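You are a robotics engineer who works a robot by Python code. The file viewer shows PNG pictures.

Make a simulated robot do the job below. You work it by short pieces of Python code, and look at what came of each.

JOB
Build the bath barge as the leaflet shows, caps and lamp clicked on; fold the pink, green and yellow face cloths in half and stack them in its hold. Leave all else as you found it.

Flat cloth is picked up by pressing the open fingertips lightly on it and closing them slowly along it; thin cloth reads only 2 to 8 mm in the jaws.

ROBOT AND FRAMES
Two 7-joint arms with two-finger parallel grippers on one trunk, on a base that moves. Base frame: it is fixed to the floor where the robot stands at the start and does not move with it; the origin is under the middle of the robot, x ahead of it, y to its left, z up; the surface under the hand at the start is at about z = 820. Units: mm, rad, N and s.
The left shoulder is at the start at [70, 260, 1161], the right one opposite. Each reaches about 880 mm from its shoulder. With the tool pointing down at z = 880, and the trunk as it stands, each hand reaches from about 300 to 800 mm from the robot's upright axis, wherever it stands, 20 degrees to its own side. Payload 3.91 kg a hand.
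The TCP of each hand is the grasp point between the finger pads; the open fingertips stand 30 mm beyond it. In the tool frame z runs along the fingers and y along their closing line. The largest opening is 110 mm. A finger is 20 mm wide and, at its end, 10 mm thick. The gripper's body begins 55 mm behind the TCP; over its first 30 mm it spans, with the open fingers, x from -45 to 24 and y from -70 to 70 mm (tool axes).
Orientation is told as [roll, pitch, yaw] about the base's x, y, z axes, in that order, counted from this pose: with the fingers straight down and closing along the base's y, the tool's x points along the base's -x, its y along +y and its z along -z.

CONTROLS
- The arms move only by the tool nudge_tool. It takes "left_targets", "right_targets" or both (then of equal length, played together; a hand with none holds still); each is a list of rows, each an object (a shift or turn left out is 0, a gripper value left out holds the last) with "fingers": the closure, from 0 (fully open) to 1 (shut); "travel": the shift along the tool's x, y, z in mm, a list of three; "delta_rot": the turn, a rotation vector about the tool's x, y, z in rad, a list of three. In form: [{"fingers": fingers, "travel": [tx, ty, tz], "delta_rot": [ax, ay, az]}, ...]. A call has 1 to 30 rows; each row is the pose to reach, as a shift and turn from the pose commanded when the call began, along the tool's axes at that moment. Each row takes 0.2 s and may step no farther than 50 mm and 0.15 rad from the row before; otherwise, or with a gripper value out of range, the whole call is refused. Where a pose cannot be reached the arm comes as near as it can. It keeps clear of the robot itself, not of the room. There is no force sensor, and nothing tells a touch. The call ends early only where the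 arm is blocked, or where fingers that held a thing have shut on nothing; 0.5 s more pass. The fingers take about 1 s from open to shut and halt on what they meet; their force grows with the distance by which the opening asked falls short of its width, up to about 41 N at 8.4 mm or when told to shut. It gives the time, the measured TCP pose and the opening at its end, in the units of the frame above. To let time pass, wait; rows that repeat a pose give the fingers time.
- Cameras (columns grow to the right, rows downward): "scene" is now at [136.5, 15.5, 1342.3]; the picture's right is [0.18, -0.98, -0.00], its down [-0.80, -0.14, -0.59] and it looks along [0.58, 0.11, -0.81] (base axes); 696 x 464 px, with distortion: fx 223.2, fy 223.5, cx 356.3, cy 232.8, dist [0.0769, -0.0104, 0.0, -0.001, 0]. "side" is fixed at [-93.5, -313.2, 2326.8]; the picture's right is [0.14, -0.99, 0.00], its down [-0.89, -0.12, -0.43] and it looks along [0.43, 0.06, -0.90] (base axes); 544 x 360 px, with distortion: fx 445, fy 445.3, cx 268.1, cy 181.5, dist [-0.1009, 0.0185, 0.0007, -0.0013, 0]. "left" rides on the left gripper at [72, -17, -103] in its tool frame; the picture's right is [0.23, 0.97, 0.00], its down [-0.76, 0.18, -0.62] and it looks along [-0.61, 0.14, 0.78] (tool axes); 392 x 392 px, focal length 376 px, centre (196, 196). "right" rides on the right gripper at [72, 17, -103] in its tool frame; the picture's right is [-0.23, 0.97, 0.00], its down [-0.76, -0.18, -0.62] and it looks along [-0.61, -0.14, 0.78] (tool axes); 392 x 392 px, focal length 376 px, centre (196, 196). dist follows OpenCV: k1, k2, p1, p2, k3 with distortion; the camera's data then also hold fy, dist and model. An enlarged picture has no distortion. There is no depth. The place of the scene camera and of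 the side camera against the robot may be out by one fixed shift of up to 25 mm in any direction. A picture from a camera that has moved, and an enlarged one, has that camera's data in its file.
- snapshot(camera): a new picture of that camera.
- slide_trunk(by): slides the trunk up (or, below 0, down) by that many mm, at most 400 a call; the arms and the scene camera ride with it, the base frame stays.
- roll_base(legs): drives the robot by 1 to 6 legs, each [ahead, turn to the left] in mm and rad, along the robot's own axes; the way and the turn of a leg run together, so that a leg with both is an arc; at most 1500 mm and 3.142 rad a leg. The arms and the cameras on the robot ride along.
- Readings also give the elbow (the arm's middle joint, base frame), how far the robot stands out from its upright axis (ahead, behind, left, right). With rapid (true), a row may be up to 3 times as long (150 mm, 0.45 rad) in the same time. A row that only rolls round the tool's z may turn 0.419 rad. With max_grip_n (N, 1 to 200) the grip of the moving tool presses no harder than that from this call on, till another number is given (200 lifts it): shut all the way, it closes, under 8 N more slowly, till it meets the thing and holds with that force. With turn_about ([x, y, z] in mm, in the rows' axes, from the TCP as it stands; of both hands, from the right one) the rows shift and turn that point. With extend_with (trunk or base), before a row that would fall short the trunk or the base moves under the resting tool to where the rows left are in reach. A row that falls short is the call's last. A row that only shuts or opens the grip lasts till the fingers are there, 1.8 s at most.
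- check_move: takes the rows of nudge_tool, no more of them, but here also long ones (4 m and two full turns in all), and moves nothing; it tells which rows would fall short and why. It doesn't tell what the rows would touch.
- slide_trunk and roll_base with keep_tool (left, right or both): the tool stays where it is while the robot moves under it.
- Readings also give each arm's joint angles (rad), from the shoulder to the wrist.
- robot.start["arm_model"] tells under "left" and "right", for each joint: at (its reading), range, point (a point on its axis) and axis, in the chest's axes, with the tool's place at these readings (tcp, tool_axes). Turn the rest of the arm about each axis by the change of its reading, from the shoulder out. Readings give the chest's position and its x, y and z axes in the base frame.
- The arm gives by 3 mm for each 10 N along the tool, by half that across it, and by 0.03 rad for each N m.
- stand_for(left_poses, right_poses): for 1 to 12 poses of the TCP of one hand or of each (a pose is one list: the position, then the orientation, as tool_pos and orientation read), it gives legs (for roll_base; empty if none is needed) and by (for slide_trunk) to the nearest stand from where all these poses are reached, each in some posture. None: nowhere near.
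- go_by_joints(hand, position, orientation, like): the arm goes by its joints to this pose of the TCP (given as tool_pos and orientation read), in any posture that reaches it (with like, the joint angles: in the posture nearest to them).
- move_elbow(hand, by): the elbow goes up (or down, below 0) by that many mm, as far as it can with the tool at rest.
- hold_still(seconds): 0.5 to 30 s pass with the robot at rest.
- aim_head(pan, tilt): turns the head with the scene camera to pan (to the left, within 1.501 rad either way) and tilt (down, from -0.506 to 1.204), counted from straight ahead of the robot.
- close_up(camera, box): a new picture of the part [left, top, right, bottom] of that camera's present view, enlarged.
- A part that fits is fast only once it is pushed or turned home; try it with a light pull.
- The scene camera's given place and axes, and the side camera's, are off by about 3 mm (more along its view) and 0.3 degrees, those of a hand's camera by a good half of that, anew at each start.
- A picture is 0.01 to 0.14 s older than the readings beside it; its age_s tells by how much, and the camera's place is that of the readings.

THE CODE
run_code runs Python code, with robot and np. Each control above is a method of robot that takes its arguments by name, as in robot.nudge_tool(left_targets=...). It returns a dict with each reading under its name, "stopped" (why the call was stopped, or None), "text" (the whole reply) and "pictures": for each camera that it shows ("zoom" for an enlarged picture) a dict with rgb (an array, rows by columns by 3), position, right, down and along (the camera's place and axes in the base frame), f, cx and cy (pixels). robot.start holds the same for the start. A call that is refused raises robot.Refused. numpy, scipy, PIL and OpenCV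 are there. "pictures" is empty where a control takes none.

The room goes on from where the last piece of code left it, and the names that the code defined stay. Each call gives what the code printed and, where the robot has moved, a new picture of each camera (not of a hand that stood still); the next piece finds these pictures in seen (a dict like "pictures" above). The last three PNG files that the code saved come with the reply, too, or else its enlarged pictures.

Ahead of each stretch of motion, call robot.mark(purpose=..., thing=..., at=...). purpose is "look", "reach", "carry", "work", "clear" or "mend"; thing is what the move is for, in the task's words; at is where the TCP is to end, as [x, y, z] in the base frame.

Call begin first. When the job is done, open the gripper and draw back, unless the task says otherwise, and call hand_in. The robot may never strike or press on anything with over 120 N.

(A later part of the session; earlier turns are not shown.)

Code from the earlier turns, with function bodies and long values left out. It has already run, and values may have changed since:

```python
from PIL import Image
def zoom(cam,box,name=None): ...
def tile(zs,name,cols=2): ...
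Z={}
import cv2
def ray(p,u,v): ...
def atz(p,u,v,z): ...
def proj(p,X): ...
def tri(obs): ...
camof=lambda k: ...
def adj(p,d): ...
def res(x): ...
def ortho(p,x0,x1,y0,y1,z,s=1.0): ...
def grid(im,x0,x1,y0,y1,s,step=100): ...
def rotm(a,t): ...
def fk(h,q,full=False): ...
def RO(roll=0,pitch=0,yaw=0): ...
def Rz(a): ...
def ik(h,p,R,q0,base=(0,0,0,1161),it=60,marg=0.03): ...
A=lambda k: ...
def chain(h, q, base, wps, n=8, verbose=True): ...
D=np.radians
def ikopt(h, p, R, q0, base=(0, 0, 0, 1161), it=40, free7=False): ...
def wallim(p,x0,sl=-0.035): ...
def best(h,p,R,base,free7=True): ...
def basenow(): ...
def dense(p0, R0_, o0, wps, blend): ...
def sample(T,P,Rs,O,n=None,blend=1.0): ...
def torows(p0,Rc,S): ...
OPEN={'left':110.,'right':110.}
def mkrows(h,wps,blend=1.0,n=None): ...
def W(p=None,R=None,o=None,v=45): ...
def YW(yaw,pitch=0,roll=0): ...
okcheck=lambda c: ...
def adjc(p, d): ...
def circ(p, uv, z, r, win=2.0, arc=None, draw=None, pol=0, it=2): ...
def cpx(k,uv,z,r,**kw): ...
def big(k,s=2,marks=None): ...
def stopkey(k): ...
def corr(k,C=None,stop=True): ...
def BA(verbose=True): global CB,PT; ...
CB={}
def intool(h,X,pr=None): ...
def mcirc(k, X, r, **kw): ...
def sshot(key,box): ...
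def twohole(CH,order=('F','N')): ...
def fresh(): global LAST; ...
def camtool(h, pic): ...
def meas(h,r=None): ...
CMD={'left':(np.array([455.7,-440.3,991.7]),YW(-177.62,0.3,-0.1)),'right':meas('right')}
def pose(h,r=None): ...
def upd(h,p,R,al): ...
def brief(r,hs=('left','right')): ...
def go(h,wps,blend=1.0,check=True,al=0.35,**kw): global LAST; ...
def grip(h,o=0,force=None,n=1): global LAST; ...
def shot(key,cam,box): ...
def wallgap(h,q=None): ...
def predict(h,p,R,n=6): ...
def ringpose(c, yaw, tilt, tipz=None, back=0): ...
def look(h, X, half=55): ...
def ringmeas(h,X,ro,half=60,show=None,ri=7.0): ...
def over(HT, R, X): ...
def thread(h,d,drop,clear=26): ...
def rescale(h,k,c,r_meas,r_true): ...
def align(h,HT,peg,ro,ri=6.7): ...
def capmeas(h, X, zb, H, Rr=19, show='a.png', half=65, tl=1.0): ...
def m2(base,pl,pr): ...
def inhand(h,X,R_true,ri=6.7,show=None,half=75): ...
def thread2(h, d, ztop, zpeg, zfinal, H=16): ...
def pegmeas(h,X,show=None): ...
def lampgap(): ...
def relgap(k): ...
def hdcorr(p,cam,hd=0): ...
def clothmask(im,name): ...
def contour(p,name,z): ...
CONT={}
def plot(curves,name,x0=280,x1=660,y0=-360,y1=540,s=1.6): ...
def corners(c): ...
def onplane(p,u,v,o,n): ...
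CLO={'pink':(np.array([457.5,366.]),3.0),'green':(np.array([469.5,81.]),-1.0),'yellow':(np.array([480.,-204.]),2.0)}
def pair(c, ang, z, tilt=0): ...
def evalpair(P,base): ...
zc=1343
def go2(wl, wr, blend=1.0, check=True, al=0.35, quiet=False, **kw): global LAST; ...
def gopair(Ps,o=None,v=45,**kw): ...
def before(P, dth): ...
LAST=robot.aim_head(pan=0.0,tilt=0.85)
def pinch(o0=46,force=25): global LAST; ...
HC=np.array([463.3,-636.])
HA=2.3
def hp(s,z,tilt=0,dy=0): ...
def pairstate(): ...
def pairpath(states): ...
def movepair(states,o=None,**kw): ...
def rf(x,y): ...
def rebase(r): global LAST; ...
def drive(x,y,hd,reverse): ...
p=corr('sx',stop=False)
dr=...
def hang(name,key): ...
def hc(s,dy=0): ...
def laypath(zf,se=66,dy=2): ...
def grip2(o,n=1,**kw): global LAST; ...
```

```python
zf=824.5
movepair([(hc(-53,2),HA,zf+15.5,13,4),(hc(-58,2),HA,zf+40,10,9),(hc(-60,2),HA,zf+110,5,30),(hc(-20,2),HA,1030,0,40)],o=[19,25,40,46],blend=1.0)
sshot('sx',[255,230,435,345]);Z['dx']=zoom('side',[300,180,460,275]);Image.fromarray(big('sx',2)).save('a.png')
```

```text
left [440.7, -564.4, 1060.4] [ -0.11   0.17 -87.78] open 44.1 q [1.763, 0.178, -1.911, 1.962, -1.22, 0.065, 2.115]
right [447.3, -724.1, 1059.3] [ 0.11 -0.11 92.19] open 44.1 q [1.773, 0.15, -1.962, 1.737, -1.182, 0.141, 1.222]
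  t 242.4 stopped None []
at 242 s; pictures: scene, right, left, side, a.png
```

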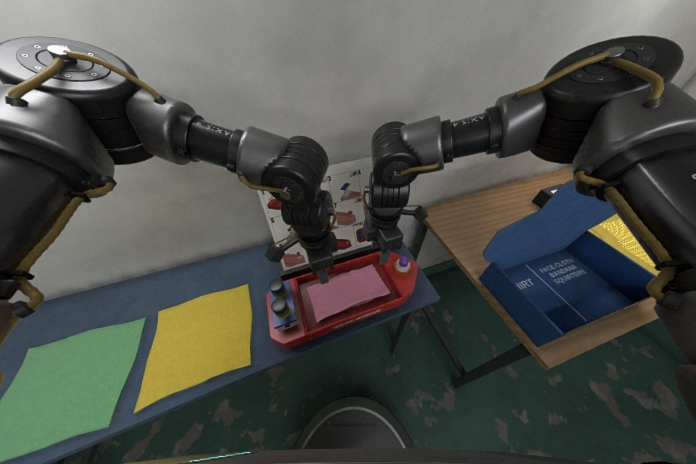

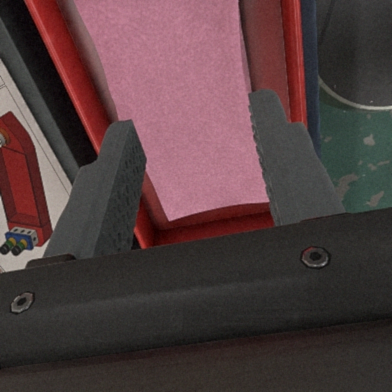

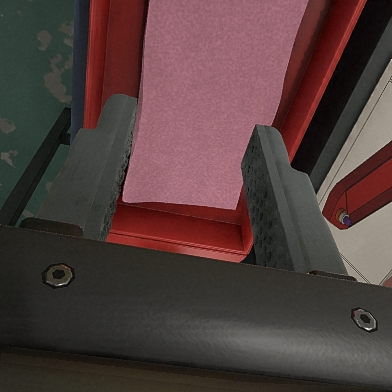

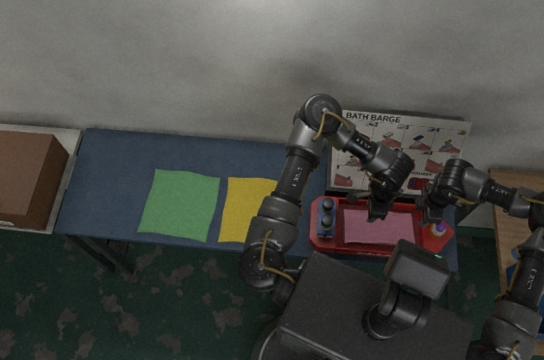

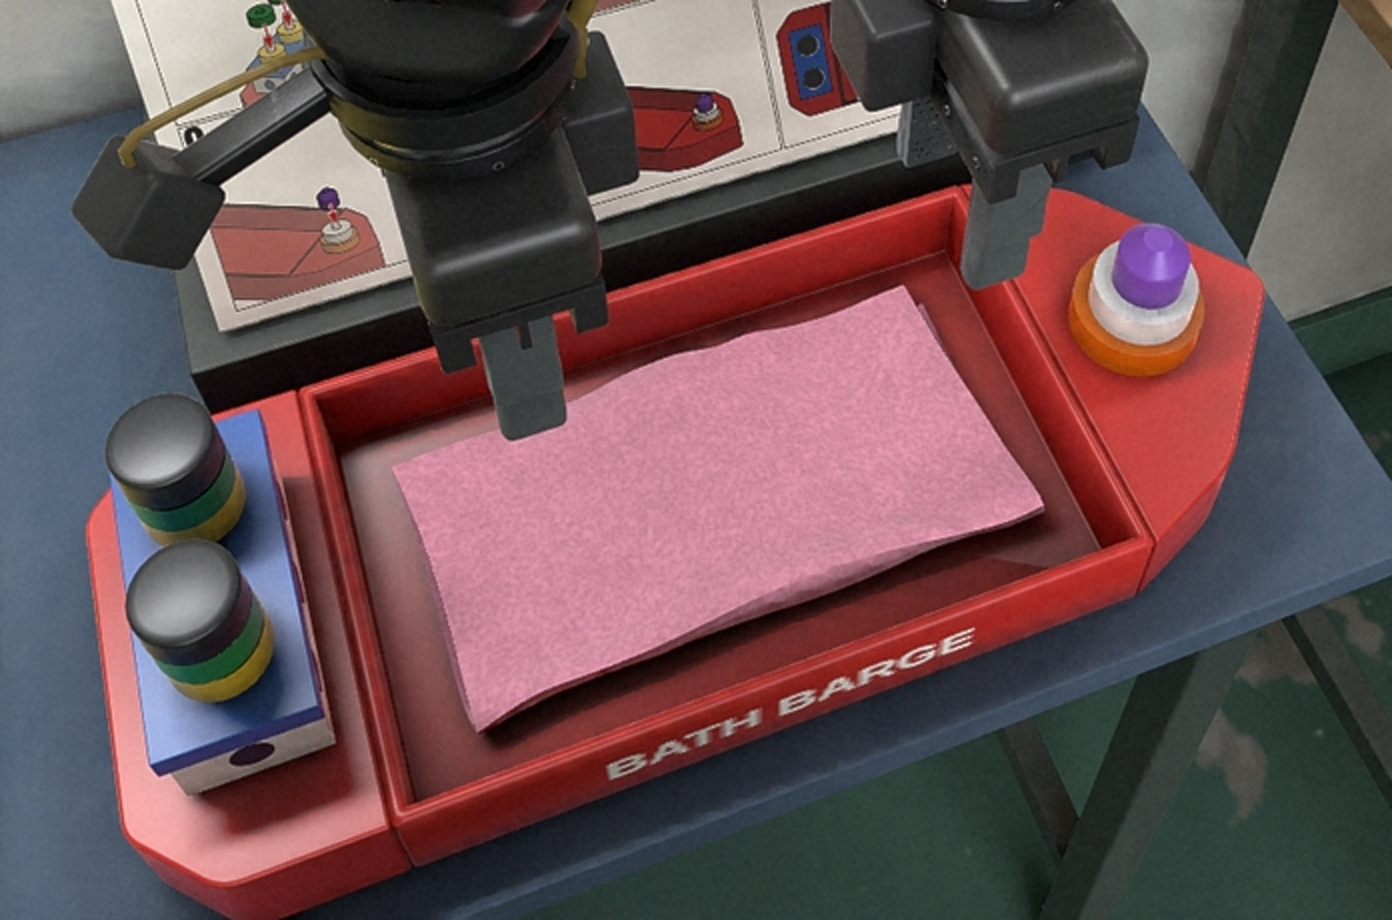

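```python
def inhold(X): return (Rz(-D(HA))@np.r_[np.array(X[:2])-HC,0])[:2]
p=corr('sx',stop=False);pl=adjc(seen['left'],CB['left']);pr=adjc(seen['right'],CB['right'])
for nm,ob in(('far-bow',[(p,452.5,143.5),(pl,236.5,209)]),('near-bow',[(p,521,254),(pl,123,200)]),('far-stern',[(p,196.5,234),(pr,169,221)])):
    X,e=tri(ob);print(nm,X,inhold(X),e)
print('near-stern',inhold(atz(p,240,364,836)),'near-mid',inhold(atz(p,390,302,828)),'far-mid',inhold(atz(p,335,177,832)))
c,ang=CLO['green']
for G,hd in(((10,-220),0.5),((10,-220),0.58),((10,-170),0.48)): print(G,hd,evalpair(pair(c,ang,822),(*G,hd,zc)),evalpair(pair(c,ang,980),(*G,hd,zc)))
robot.mark(purpose='reach',thing='green face cloth',at=[469,81,852])
drive(10,-205,0.53,False)
```

```text
far-bow [ 542.13 -752.21  830.02] [  74.11 -119.28] [1.1, 1.1]
near-bow [ 414.4  -764.66  840.76] [ -54.02 -126.6 ] [0.86, 0.86]
far-stern [ 520.59 -506.91  836.63] [ 62.43 126.68] [0.76, 0.76]
near-stern [-59.26 118.61] near-mid [-50.18  -9.68] far-mid [76.09 -3.58]
(10, -220) 0.5 [(0.43, 0.5), (0.37, 1.8)] [(0.41, 0.7), (0.39, 2.1)]
(10, -220) 0.58 [(0.29, 0.2), (0.44, 1.9)] [(0.39, 0.7), (0.4, 2.2)]
(10, -170) 0.48 [(0.4, 0.6), (0.44, 1.8)] [(0.41, 0.9), (0.41, 2.1)]
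[[0.0, 1.8445287311828544], [297.53408208136426, 0.0], [0.0, -1.0011266008804263]]
left meas-cmd [ 1.08 -0.6  -0.14]
right meas-cmd [ 0.69 -0.4  -0.45]
None [12.2, -207.8, 0.528] (10.5, -205.8, np.float64(0.5261668505732294), 1344.2) [] 44.1 44.1
at 252 s; pictures: scene, right, left, side
```

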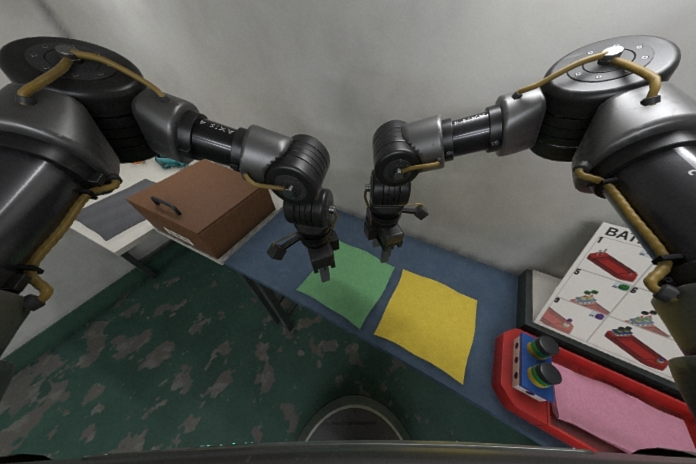

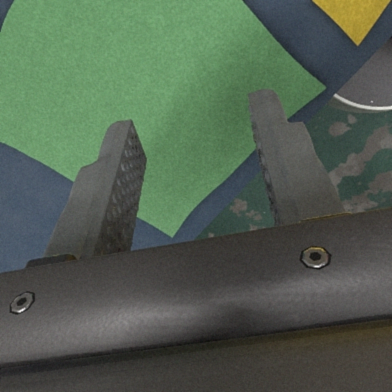

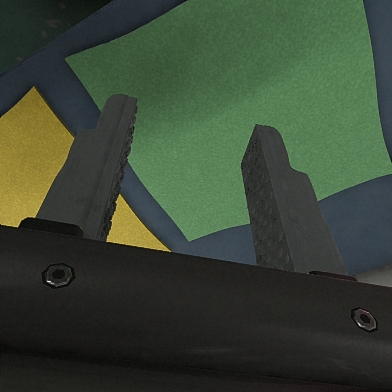

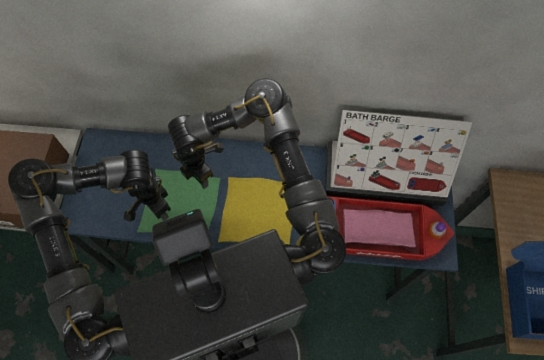

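```python
pl=adjc(seen['left'],CB['left']);pr=adjc(seen['right'],CB['right'])
print('green corners',atz(pl,65,57,824),atz(pl,189,241,824),atz(pr,325,88,824),atz(pr,172,237,824))
c,ang=CLO['green'];print(pairstate())
movepair([(c+[-4,-4],ang+4,880,0,40),(c,ang,850,0,22),(c,ang,832,0,12)],o=46,blend=1.5,al=0.5)
off0={h:meas(h)[0]-CMD[h][0] for h in('left','right')};print(off0)
gopair([pair(c,ang,821.8)],v=4,al=0)
print({h:(meas(h)[0]-CMD[h][0]-off0[h],meas(h)[0][2]-30) for h in('left','right')})
```

```text
green corners [335.33 -37.62 824.  ] [588.6  -44.11 824.  ] [336.35 -37.35 824.  ] [339.27 211.22 824.  ]
(array([406.65,  36.85]), np.float64(50.42693799352564), np.float64(1029.9678458657456), np.float64(160.60364137366344))
left [471.7, 152.3, 861.9] [ -0.29   0.11 -90.99] open 44.1 q [1.388, -0.047, -2.206, 0.965, -0.949, 0.18, 0.585]
right [467.9, -8.3, 861.4] [-0.11  0.   88.98] open 44.1 q [1.34, 0.056, -2.028, 1.349, -1.066, -0.129, 1.859]
  t 254.2 stopped None []
{'left': array([ 0.47, -0.34, -0.05]), 'right': array([-0.02, -0.16, -0.3 ])}
left [470.6, 151.8, 853.9] [  0.    -0.11 -90.93] open 44.3 q [1.368, -0.049, -2.21, 0.944, -0.934, 0.178, 0.576]
right [468.4, -8.2, 853.9] [-0.23 -0.11 89.09] open 44.1 q [1.325, 0.049, -2.033, 1.319, -1.054, -0.129, 1.84]
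  t 255.5 stopped None []
{'left': (array([-0.63, -0.84,  2.15]), np.float64(823.9)), 'right': (array([ 0.48, -0.06,  2.4 ]), np.float64(823.9))}
at 255 s; pictures: scene, right, left, side
```

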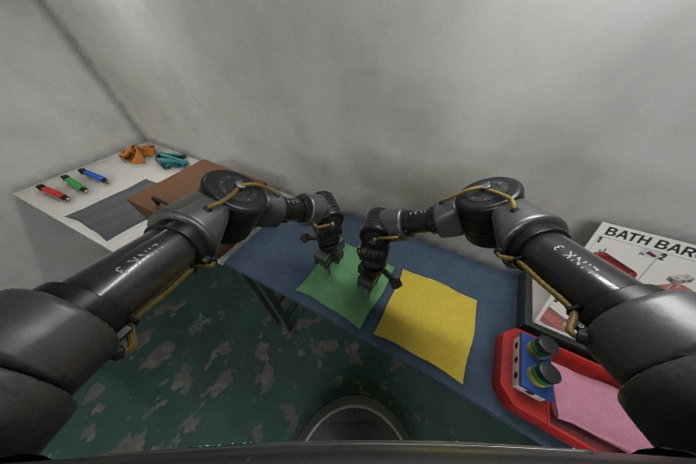

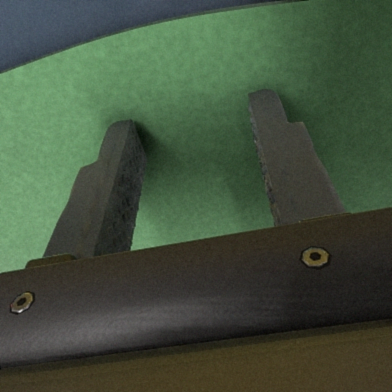

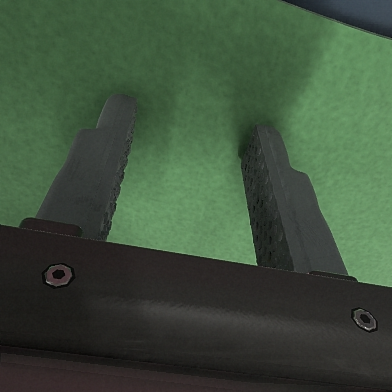

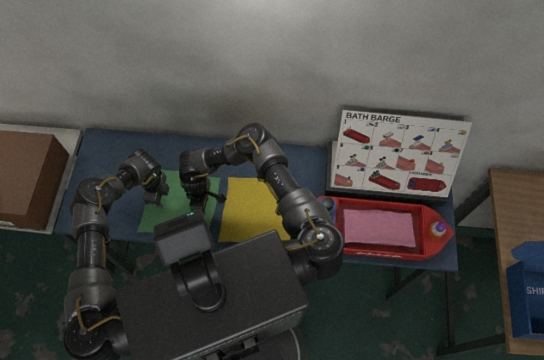

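```python
robot.mark(purpose='work',thing='green face cloth (pinch and lift by the middle to fold it)',at=[469,81,1005])
pinch(44)
assert 2<LAST['left_opening']<10 and 2<LAST['right_opening']<10
shot('lx','left',[70,0,320,250]);shot('rx','right',[70,0,320,250]);tile([big('lx',1),big('rx',1)],'b.png')
movepair([(c,ang,840,0,8),(c,ang,965,0,20),(rf(490,15),np.degrees(basenow()[2])+5,1100,0,35)],blend=1.5)
sshot('sx',[255,195,435,345]);Image.fromarray(big('sx',2)).save('a.png')
```

```text
left [470.7, 151.5, 853.6] [  0.17  -0.11 -90.99] open 4.6 q [1.368, -0.045, -2.208, 0.951, -0.932, 0.171, 0.576]
right [468.3, -7.8, 854.1] [-0.11 -0.29 89.09] open 4.6 q [1.325, 0.051, -2.03, 1.323, -1.052, -0.131, 1.838]
  t 259.4 stopped None []
left [385.0, 110.0, 1130.3] [  0.11   0.   -55.  ] open 4.4 q [1.916, 0.204, -1.897, 1.854, -1.234, 0.253, 1.721]
right [478.1, -21.3, 1129.7] [  0.11   0.   125.02] open 4.4 q [1.941, 0.159, -1.957, 1.777, -1.18, 0.295, 1.52]
  t 262.9 stopped None []
at 263 s; pictures: scene, right, left, side, b.png, a.png
```

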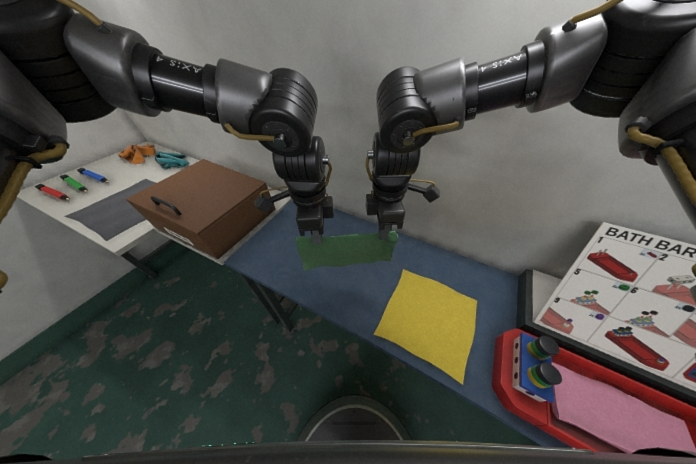

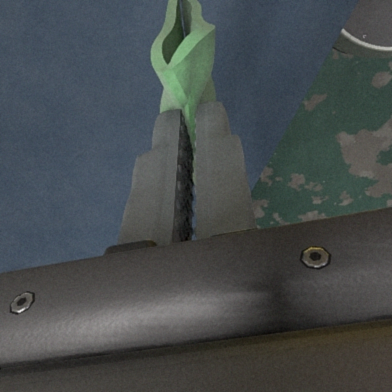

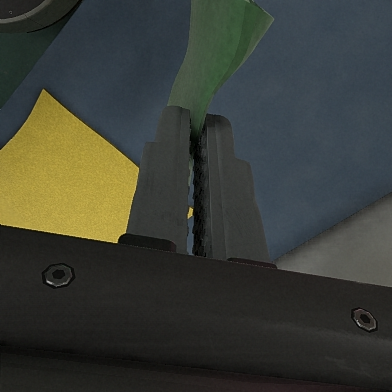

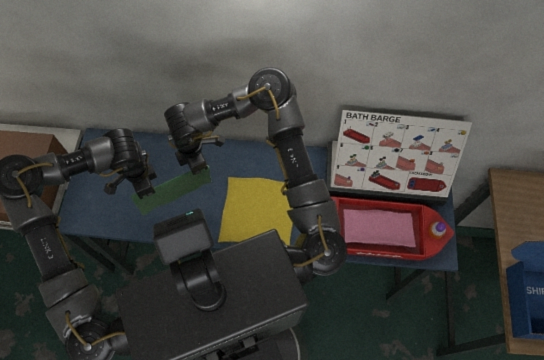

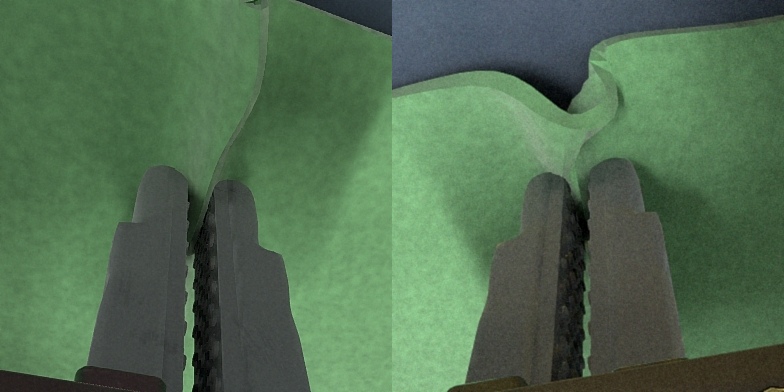

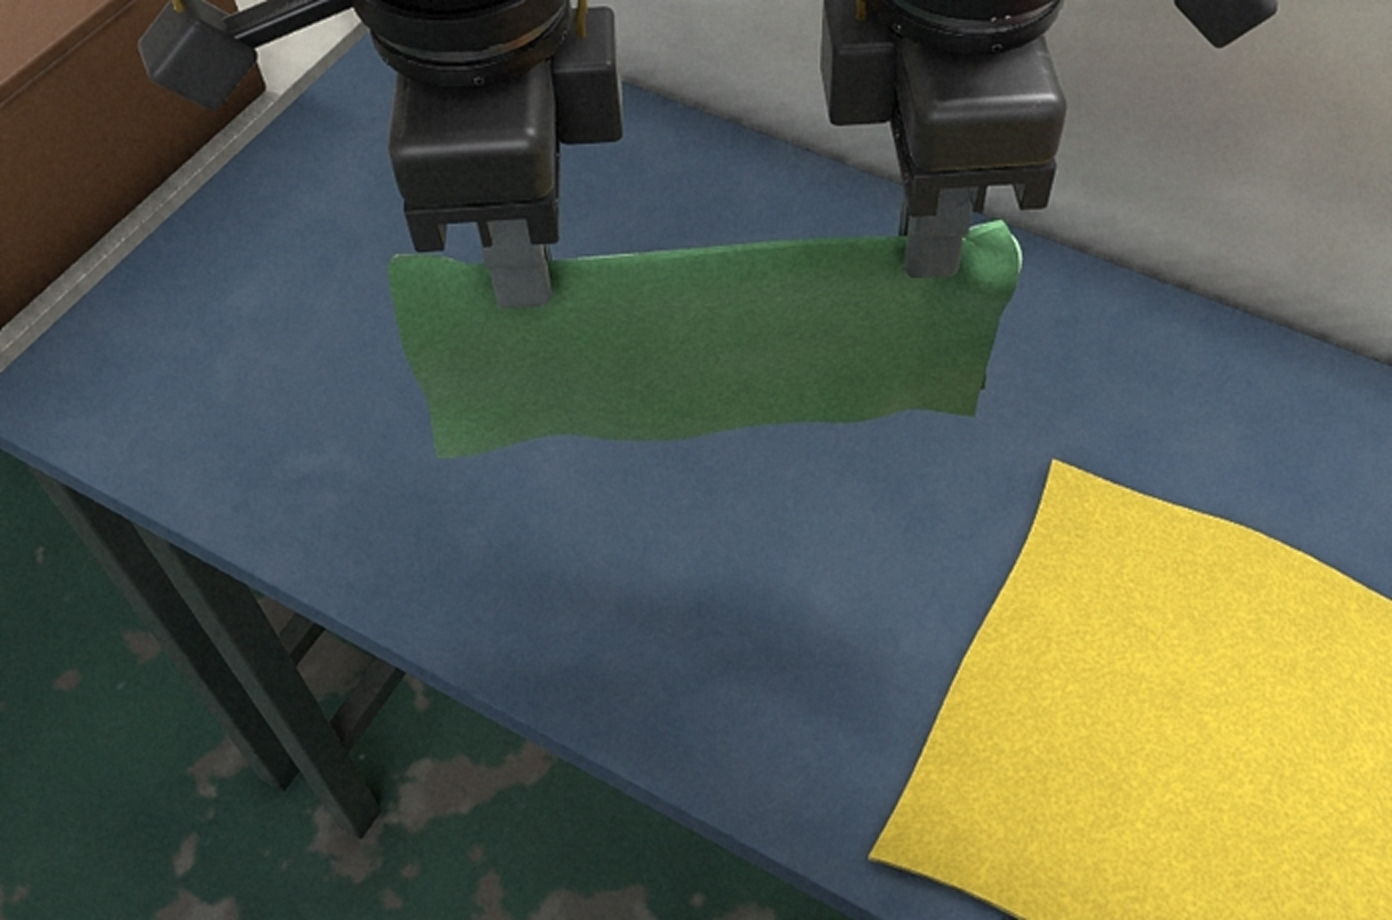

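```python
hang('green','sx')
robot.mark(purpose='carry',thing='green face cloth',at=[420,-636,878])
drive(-3,-490,-0.31,True)
sshot('sx',[255,210,435,345]);p=corr('sx',stop=False)
Image.fromarray(big('sx',2,proj(p,np.array([[367,-488,870],[379,-787,870],[559,-780,870],[547,-481,870],[485.9,-438.1,963.5],[425.9,-440.6,963.5]])))).save('a.png')
hang('green','sx')
```

```text
Traceback (most recent call last):
  File "code105", line 1, in <module>
    hang('green','sx')
    ~~~~^^^^^^^^^^^^^^
  File "code98", line 8, in hang
    print('along the fold',s.min().round(),s.max().round(),'| bottom',[(int(a0),h[(s>a0-12)&(s<a0+12)].min().round()) for a0 in(-110,-60,0,60,110)],'top',h[abs(s)<20].max().round())
                                                                                ~~~~~~~~~~~~~~~~~~~~~~~~~~^^
ValueError: zero-size array to reduction operation minimum which has no identity
at 263 s; pictures: none, as the robot has not moved
```

```python
def hangpts(key,pts):
    p=corr(key,stop=False);c,a,z,sep=pairstate();n=Rz(D(a))@[1,0,0];u=Rz(D(a))@[0,1,0];o=np.array([*c,z])
    for uu,vv in pts:
        X=onplane(p,uu/2,vv/2,o-n*4,n)-o;print((round(X@u),round(X[2])),end=' ')
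    print()
hangpts('sx',[(392,257),(438,457),(560,435),(670,440),(900,410),(975,415),(1020,265),(720,248)])
robot.mark(purpose='carry',thing='green face cloth',at=[420,-636,878])
drive(-3,-490,-0.31,True)
sshot('sx',[255,210,435,345]);p=corr('sx',stop=False)
Image.fromarray(big('sx',2,proj(p,np.array([[367,-488,870],[379,-787,870],[559,-780,870],[547,-481,870],[485.9,-438.1,963.5],[425.9,-440.6,963.5]])))).save('a.png')
```

```text
(114, 31) (121, -107) (66, -97) (17, -108) (-87, -98) (-122, -107) (-128, -1) (-8, 23) 
[[0.0, 0.9943519078007914], [-283.85041835445656, 0.0], [0.0, -1.8311018250869895]]
left meas-cmd [ 0.53 -0.39 -0.11]
right meas-cmd [ 1.04 -0.79  0.11]
None [-5.0, -494.7, -0.349] (-2.5, -493.0, np.float64(-0.3476518242135117), 1344.1) [] 4.2 4.0
at 273 s; pictures: scene, right, left, side, a.png
```

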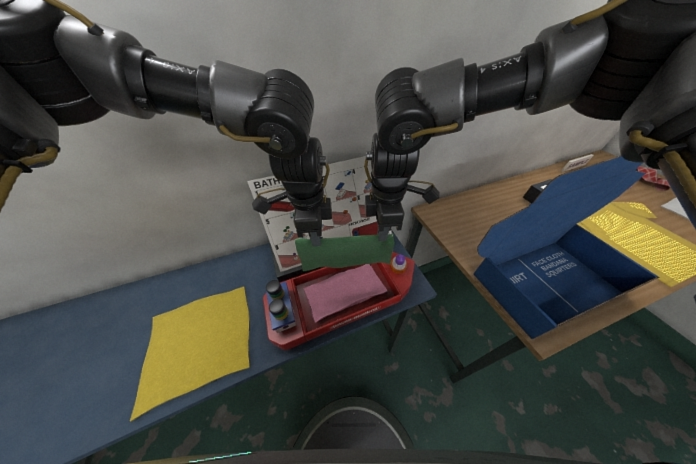

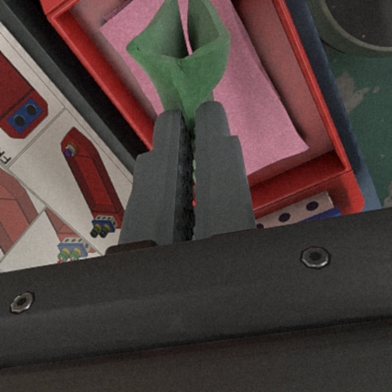

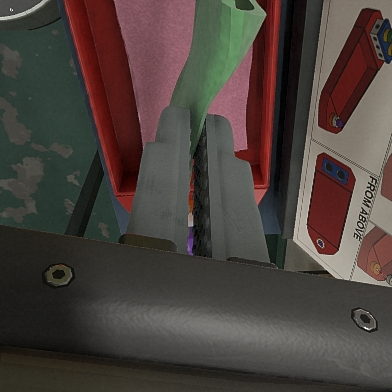

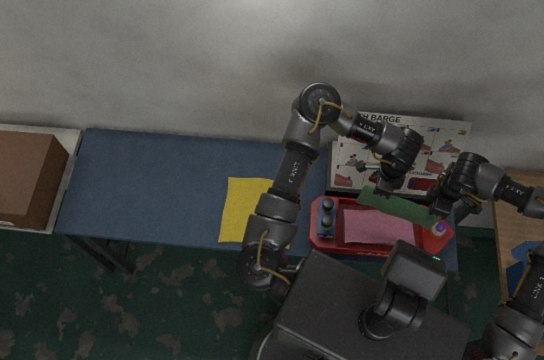

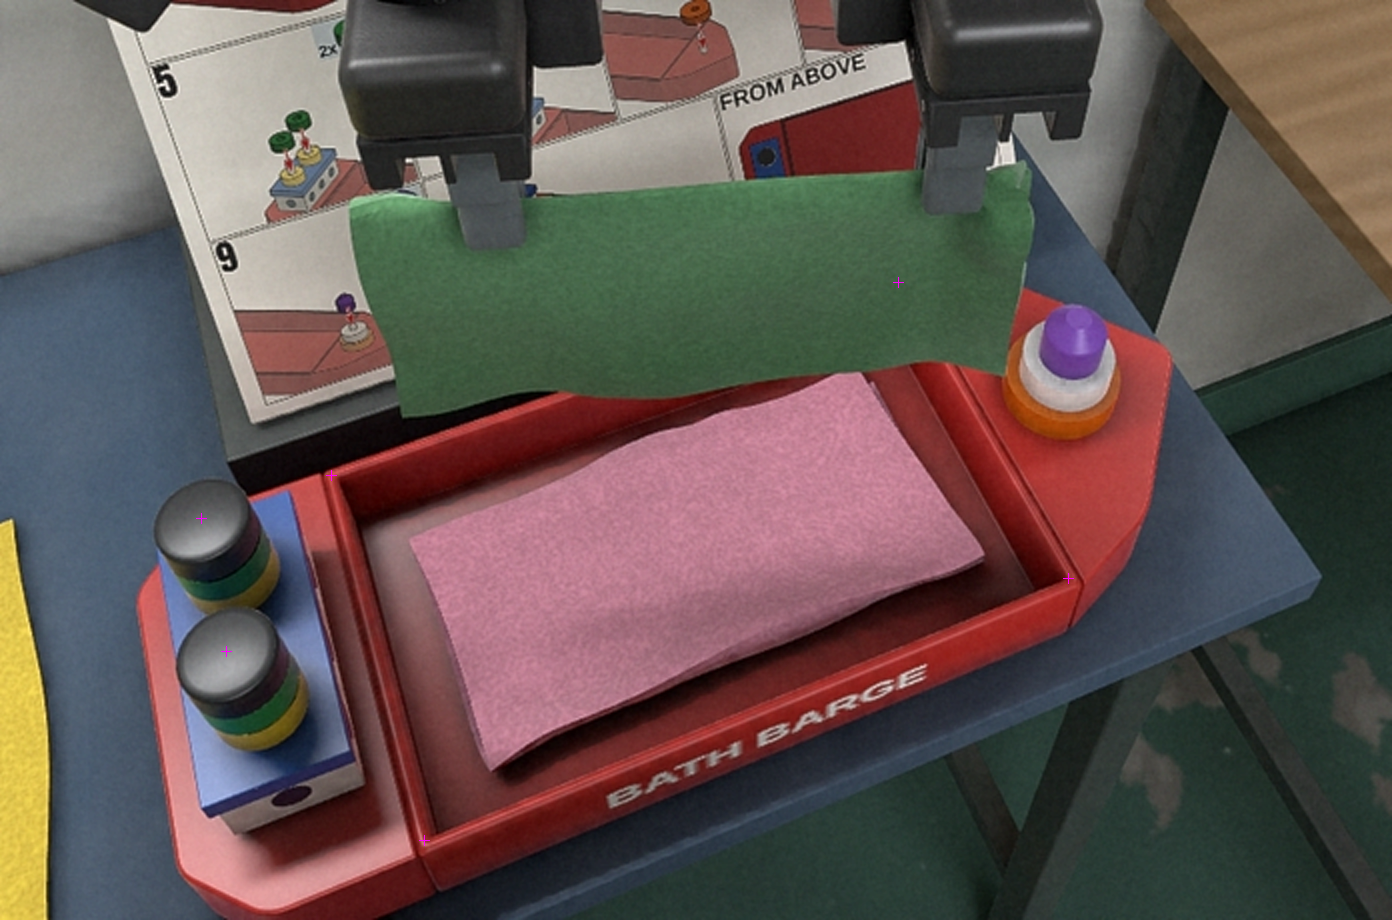

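```python
zf=833
st=laypath(zf,se=65,dy=1);st[-1]=(hc(65-107,1),HA,zf+16,15,9)
movepair(st,blend=1.5)
print({h:meas(h)[0]-CMD[h][0] for h in CMD})
shot('lx','left',[90,0,330,240]);shot('rx','right',[60,0,300,240]);tile([big('lx',2),big('rx',2)],'a.png')
```

```text
left [410.7, -566.7, 877.7] [ 15.01  -0.29 -87.89] open 4.2 q [1.395, -0.021, -2.182, 1.808, -1.18, -0.52, 2.248]
right [417.5, -725.6, 878.1] [-14.78  -0.11  92.19] open 4.2 q [1.436, 0.15, -2.196, 1.728, -0.834, -0.461, 1.124]
  t 277.5 stopped None []
{'left': array([ 0.04, -1.07, -0.18]), 'right': array([0.26, 0.21, 0.08])}
at 277 s; pictures: scene, right, left, side, a.png
```

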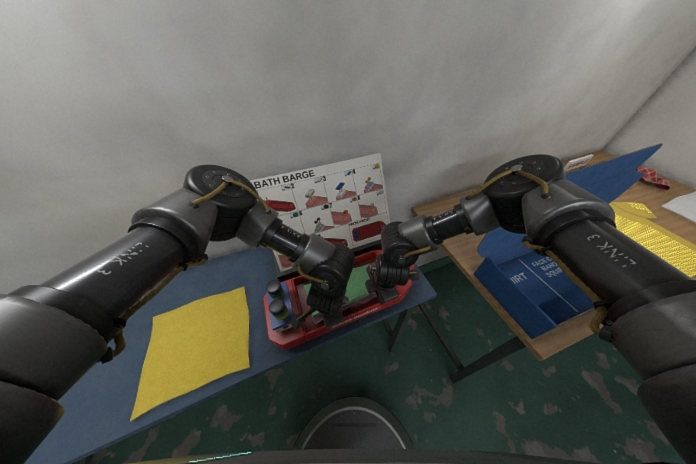

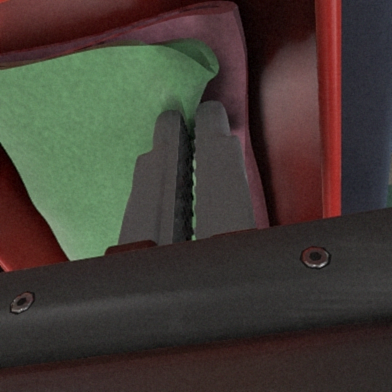

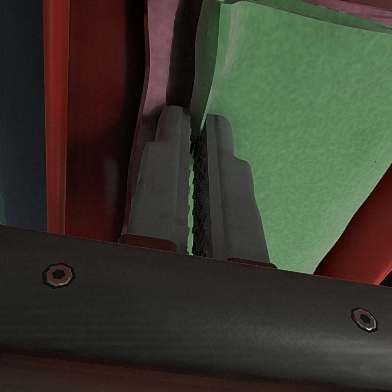

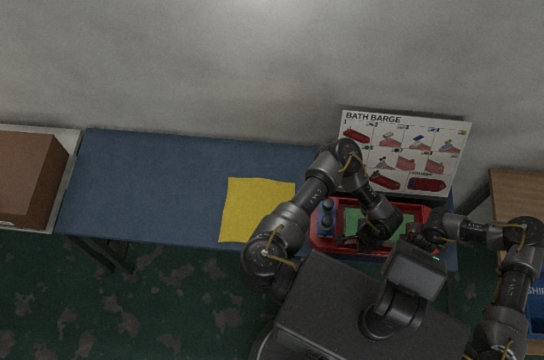

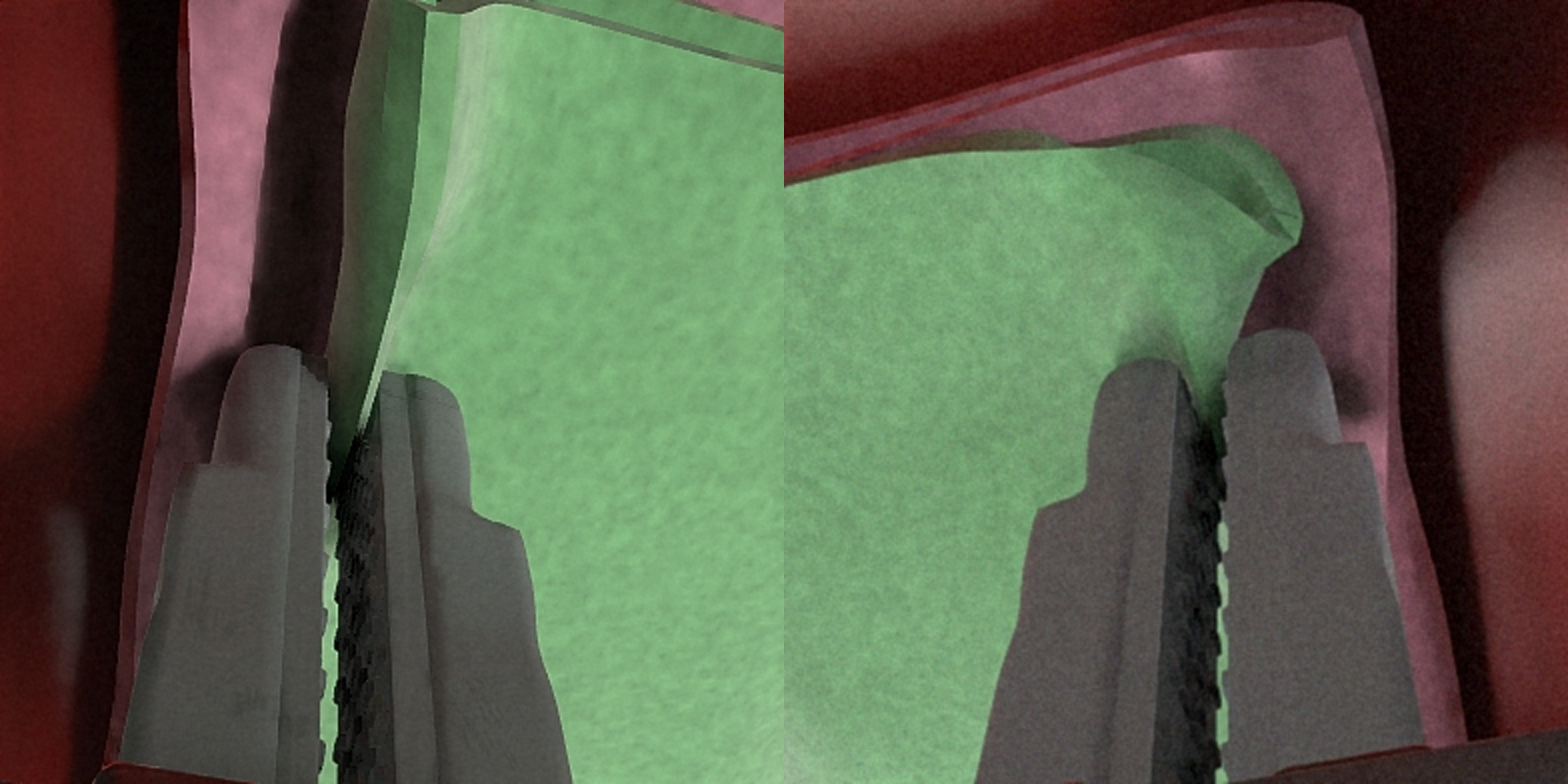

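```python
robot.mark(purpose='clear',thing='green face cloth',at=[443,-636,1060])
grip2(26)
shot('lx','left',[90,0,330,240]);shot('rx','right',[60,0,300,240]);tile([big('lx',1),big('rx',1)],'b.png')
movepair([(hc(-54,1),HA,zf+17.5,13,4),(hc(-59,1),HA,zf+42,10,9),(hc(-60,1),HA,zf+105,5,30),(hc(-20,1),HA,1030,0,40)],o=[19,25,40,46],blend=1.0)
sshot('sx',[255,230,435,345]);Image.fromarray(big('sx',2)).save('a.png')
```

```text
left [409.9, -566.4, 877.5] [ 14.9   -0.29 -87.89] open 26.2 q [1.395, -0.021, -2.182, 1.812, -1.182, -0.52, 2.25]
right [417.5, -726.4, 878.0] [-14.78  -0.11  92.19] open 26.0 q [1.436, 0.152, -2.196, 1.728, -0.834, -0.459, 1.122]
  t 278.2 stopped None []
left [439.9, -564.8, 1060.6] [ -0.29  -0.23 -87.72] open 45.8 q [1.747, 0.208, -1.887, 1.976, -1.241, 0.054, 2.136]
right [447.5, -725.5, 1059.9] [-0.11 -0.11 92.3 ] open 46.2 q [1.815, 0.11, -2.03, 1.709, -1.11, 0.182, 1.197]
  t 281.6 stopped None []
at 282 s; pictures: scene, right, left, side, b.png, a.png
```

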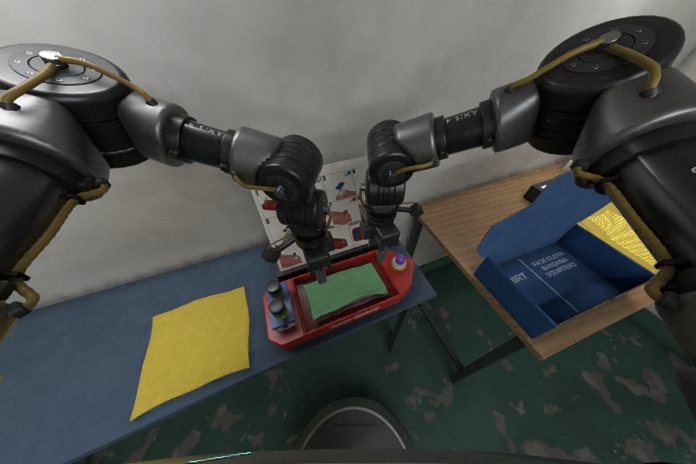

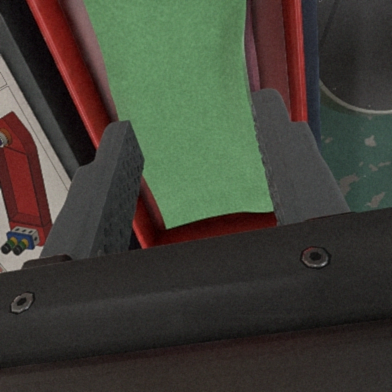

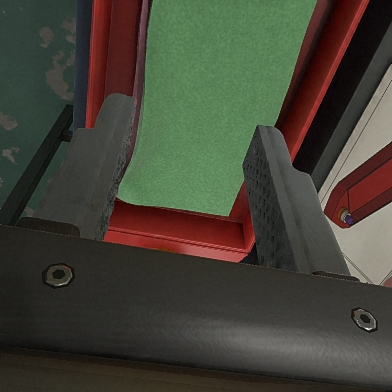

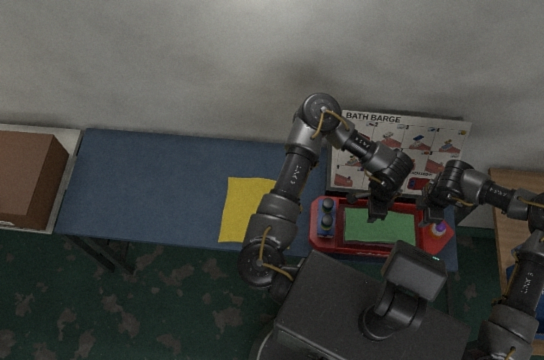

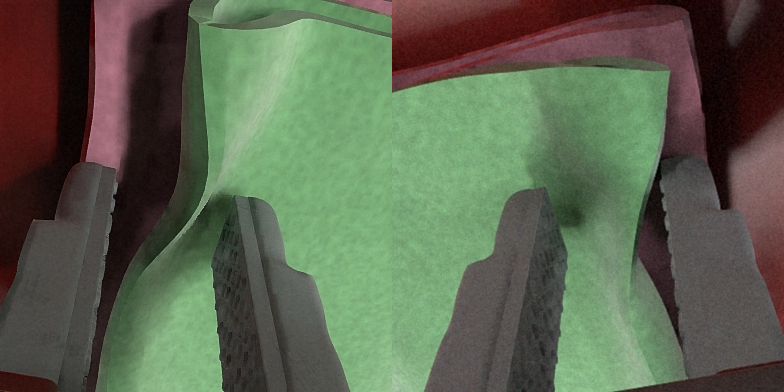

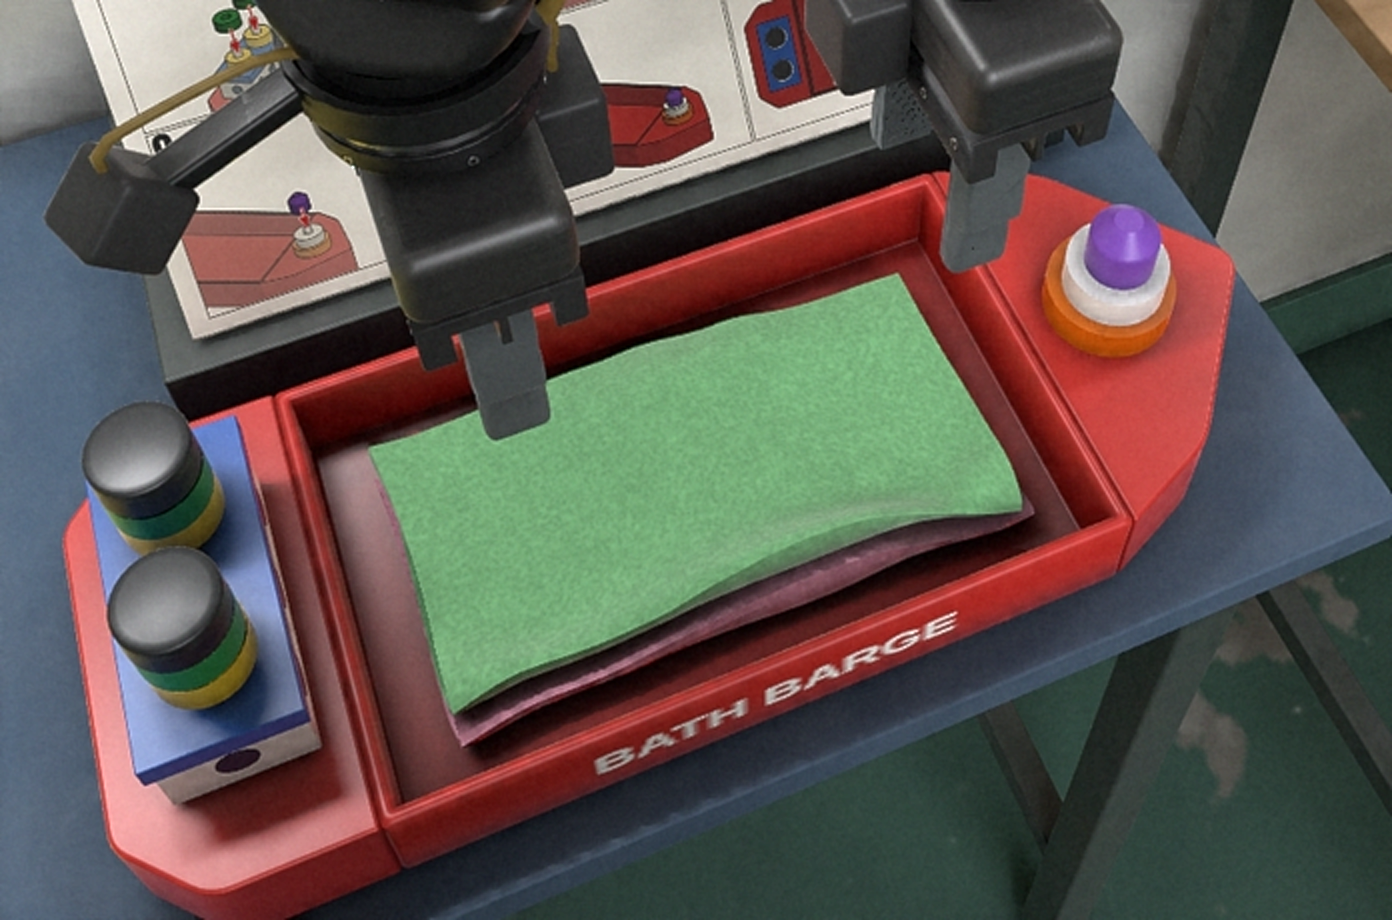

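```python
p=corr('sx',stop=False);pl=adjc(seen['left'],CB['left']);pr=adjc(seen['right'],CB['right'])
for nm,ob in(('far-bow',[(p,449,137.5),(pl,229,216.5)]),('near-bow',[(p,510,253),(pl,116,197)]),('far-stern',[(p,185,224),(pr,166,229)])):
    X,e=tri(ob);print(nm,X,inhold(X),e)
shot('lx','left',[100,20,250,220]);shot('rx','right',[150,0,300,230]);tile([big('lx',2),big('rx',2)],'a.png')
c,ang=CLO['yellow'];b=basenow()
for hd in(0.42,0.5,0.58): print(hd,evalpair(pair(c,ang,822),(b[0],b[1],hd,zc)),evalpair(pair(c,ang,980),(b[0],b[1],hd,zc)))
```

```text
far-bow [ 531.74 -757.24  843.48] [  63.52 -123.89] [1.45, 1.45]
near-bow [ 405.32 -759.44  848.31] [ -62.89 -121.01] [1.25, 1.25]
far-stern [ 523.27 -509.43  851.52] [ 65.   124.06] [1.18, 1.18]
0.42 [(0.46, 0.6), (0.3, 1.6)] [(0.4, 0.8), (0.35, 1.9)]
0.5 [(0.35, 0.5), (0.41, 1.7)] [(0.4, 0.8), (0.4, 2.0)]
0.58 [(0.24, -0.5), (0.45, 1.8)] [(0.32, 0.7), (0.4, 2.0)]
at 282 s; pictures: a.png
```

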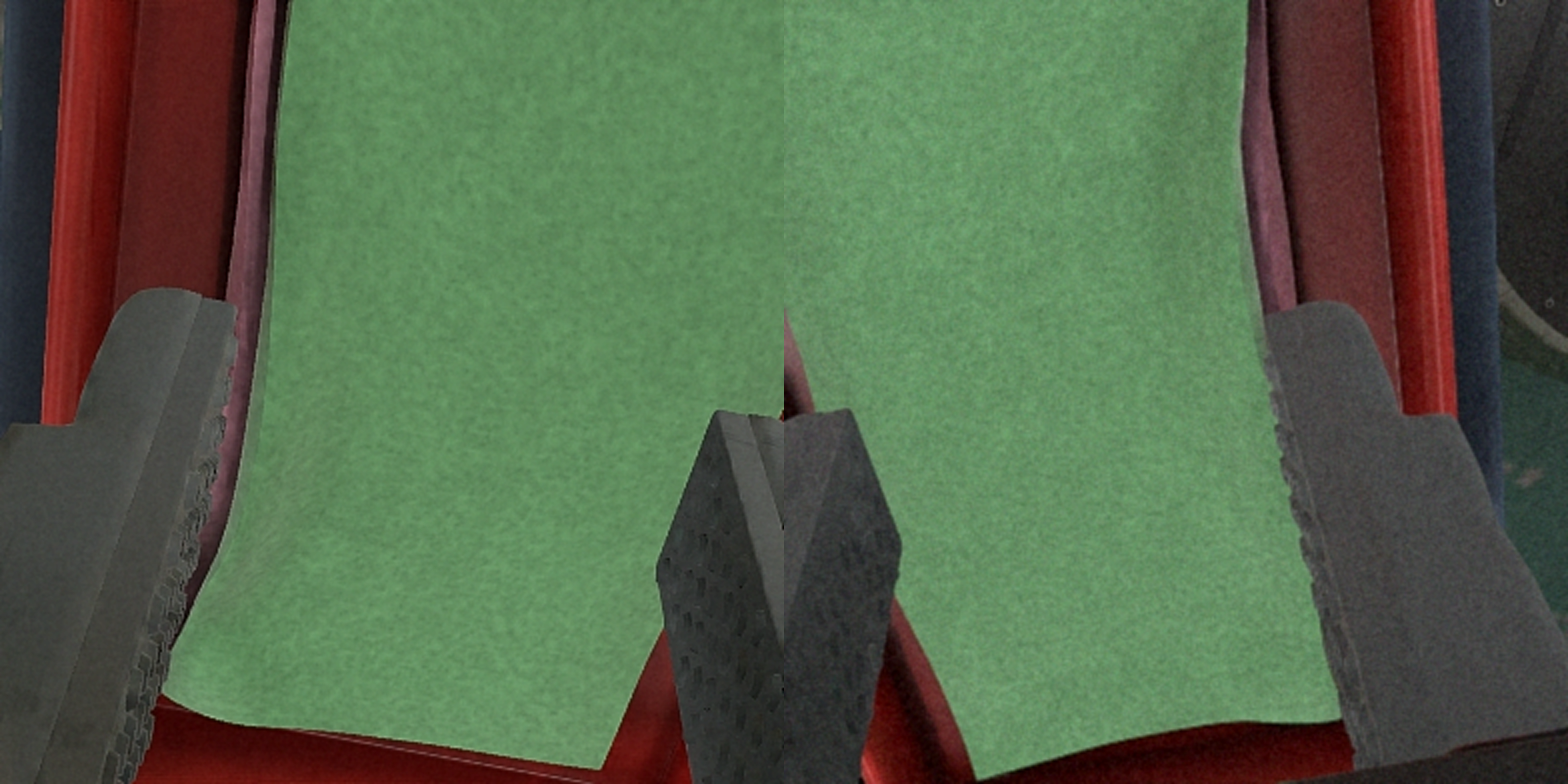

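```python
robot.mark(purpose='reach',thing='yellow face cloth',at=[480,-204,852])
rebase(robot.roll_base(legs=[[0,0.48-basenow()[2]]]))
sshot('sx',[270,225,470,370]);p=corr('sx',stop=False)
r1=robot.snapshot(camera='left');r2=robot.snapshot(camera='right')
for nm,pp in(('left',adjc(r1['pictures']['left'],CB['left'])),('right',adjc(r2['pictures']['right'],CB['right']))):
    cc=contour(pp,'yellow',824);ref=CONT['yellow',(80,160,255)]
    dd=np.min(np.linalg.norm(cc[:,None]-ref[None],axis=2),1);print(nm,'outline points within 4 mm of the earlier outline',(dd<4).sum(),'median',np.median(dd[dd<12]).round(1))
c,ang=CLO['yellow'];print(pairstate())
c1,a1,z1,_=pairstate()
movepair([(c1+(c-c1)*0.5,(a1+ang)/2,985,0,40),(c+[-2,2],ang+3,890,0,40),(c,ang,850,0,22),(c,ang,832,0,12)],o=46,blend=1.5,al=0.5)
off0={h:meas(h)[0]-CMD[h][0] for h in('left','right')};print(off0)
gopair([pair(c,ang,821.8)],v=4,al=0)
print({h:(meas(h)[0]-CMD[h][0]-off0[h],meas(h)[0][2]-30) for h in('left','right')})
```

```text
left meas-cmd [ 0.03  0.09 -0.51]
right meas-cmd [ 0.74 -0.46 -0.27]
None [-4.3, -495.9, 0.465] (-2.0, -494.4, np.float64(0.4618587021434349), 1343.3) [] 45.8 46.2
left outline points within 4 mm of the earlier outline 423 median 1.2
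right outline points within 4 mm of the earlier outline 391 median 1.0
(array([ 408.82, -269.84]), np.float64(48.81416240568436), np.float64(1030.20048300256), np.float64(160.89433625041136))
left [477.3, -132.1, 861.0] [ -0.17  -0.52 -88.01] open 45.8 q [1.393, 0.01, -2.22, 0.962, -0.922, 0.206, 0.651]
right [483.4, -292.0, 861.9] [-0.29  0.   92.02] open 46.2 q [1.368, -0.049, -2.105, 1.169, -1.014, 0.0, 1.702]
  t 286.9 stopped None []
{'left': array([-0.09, -0.03, -0.5 ]), 'right': array([ 0.15,  0.47, -0.05])}
left [477.3, -132.1, 853.7] [  0.11   0.29 -88.01] open 45.8 q [1.377, -0.002, -2.229, 0.937, -0.916, 0.197, 0.648]
right [483.3, -292.5, 854.0] [ 0.11  0.11 92.07] open 46.2 q [1.351, -0.058, -2.11, 1.134, -1.005, 0.012, 1.681]
  t 288.2 stopped None []
{'left': (array([-0.09, -0.03,  2.4 ]), np.float64(823.7)), 'right': (array([ 0.05, -0.03,  2.25]), np.float64(824.0))}
at 288 s; pictures: scene, right, left, side, 496_zoom.png
```

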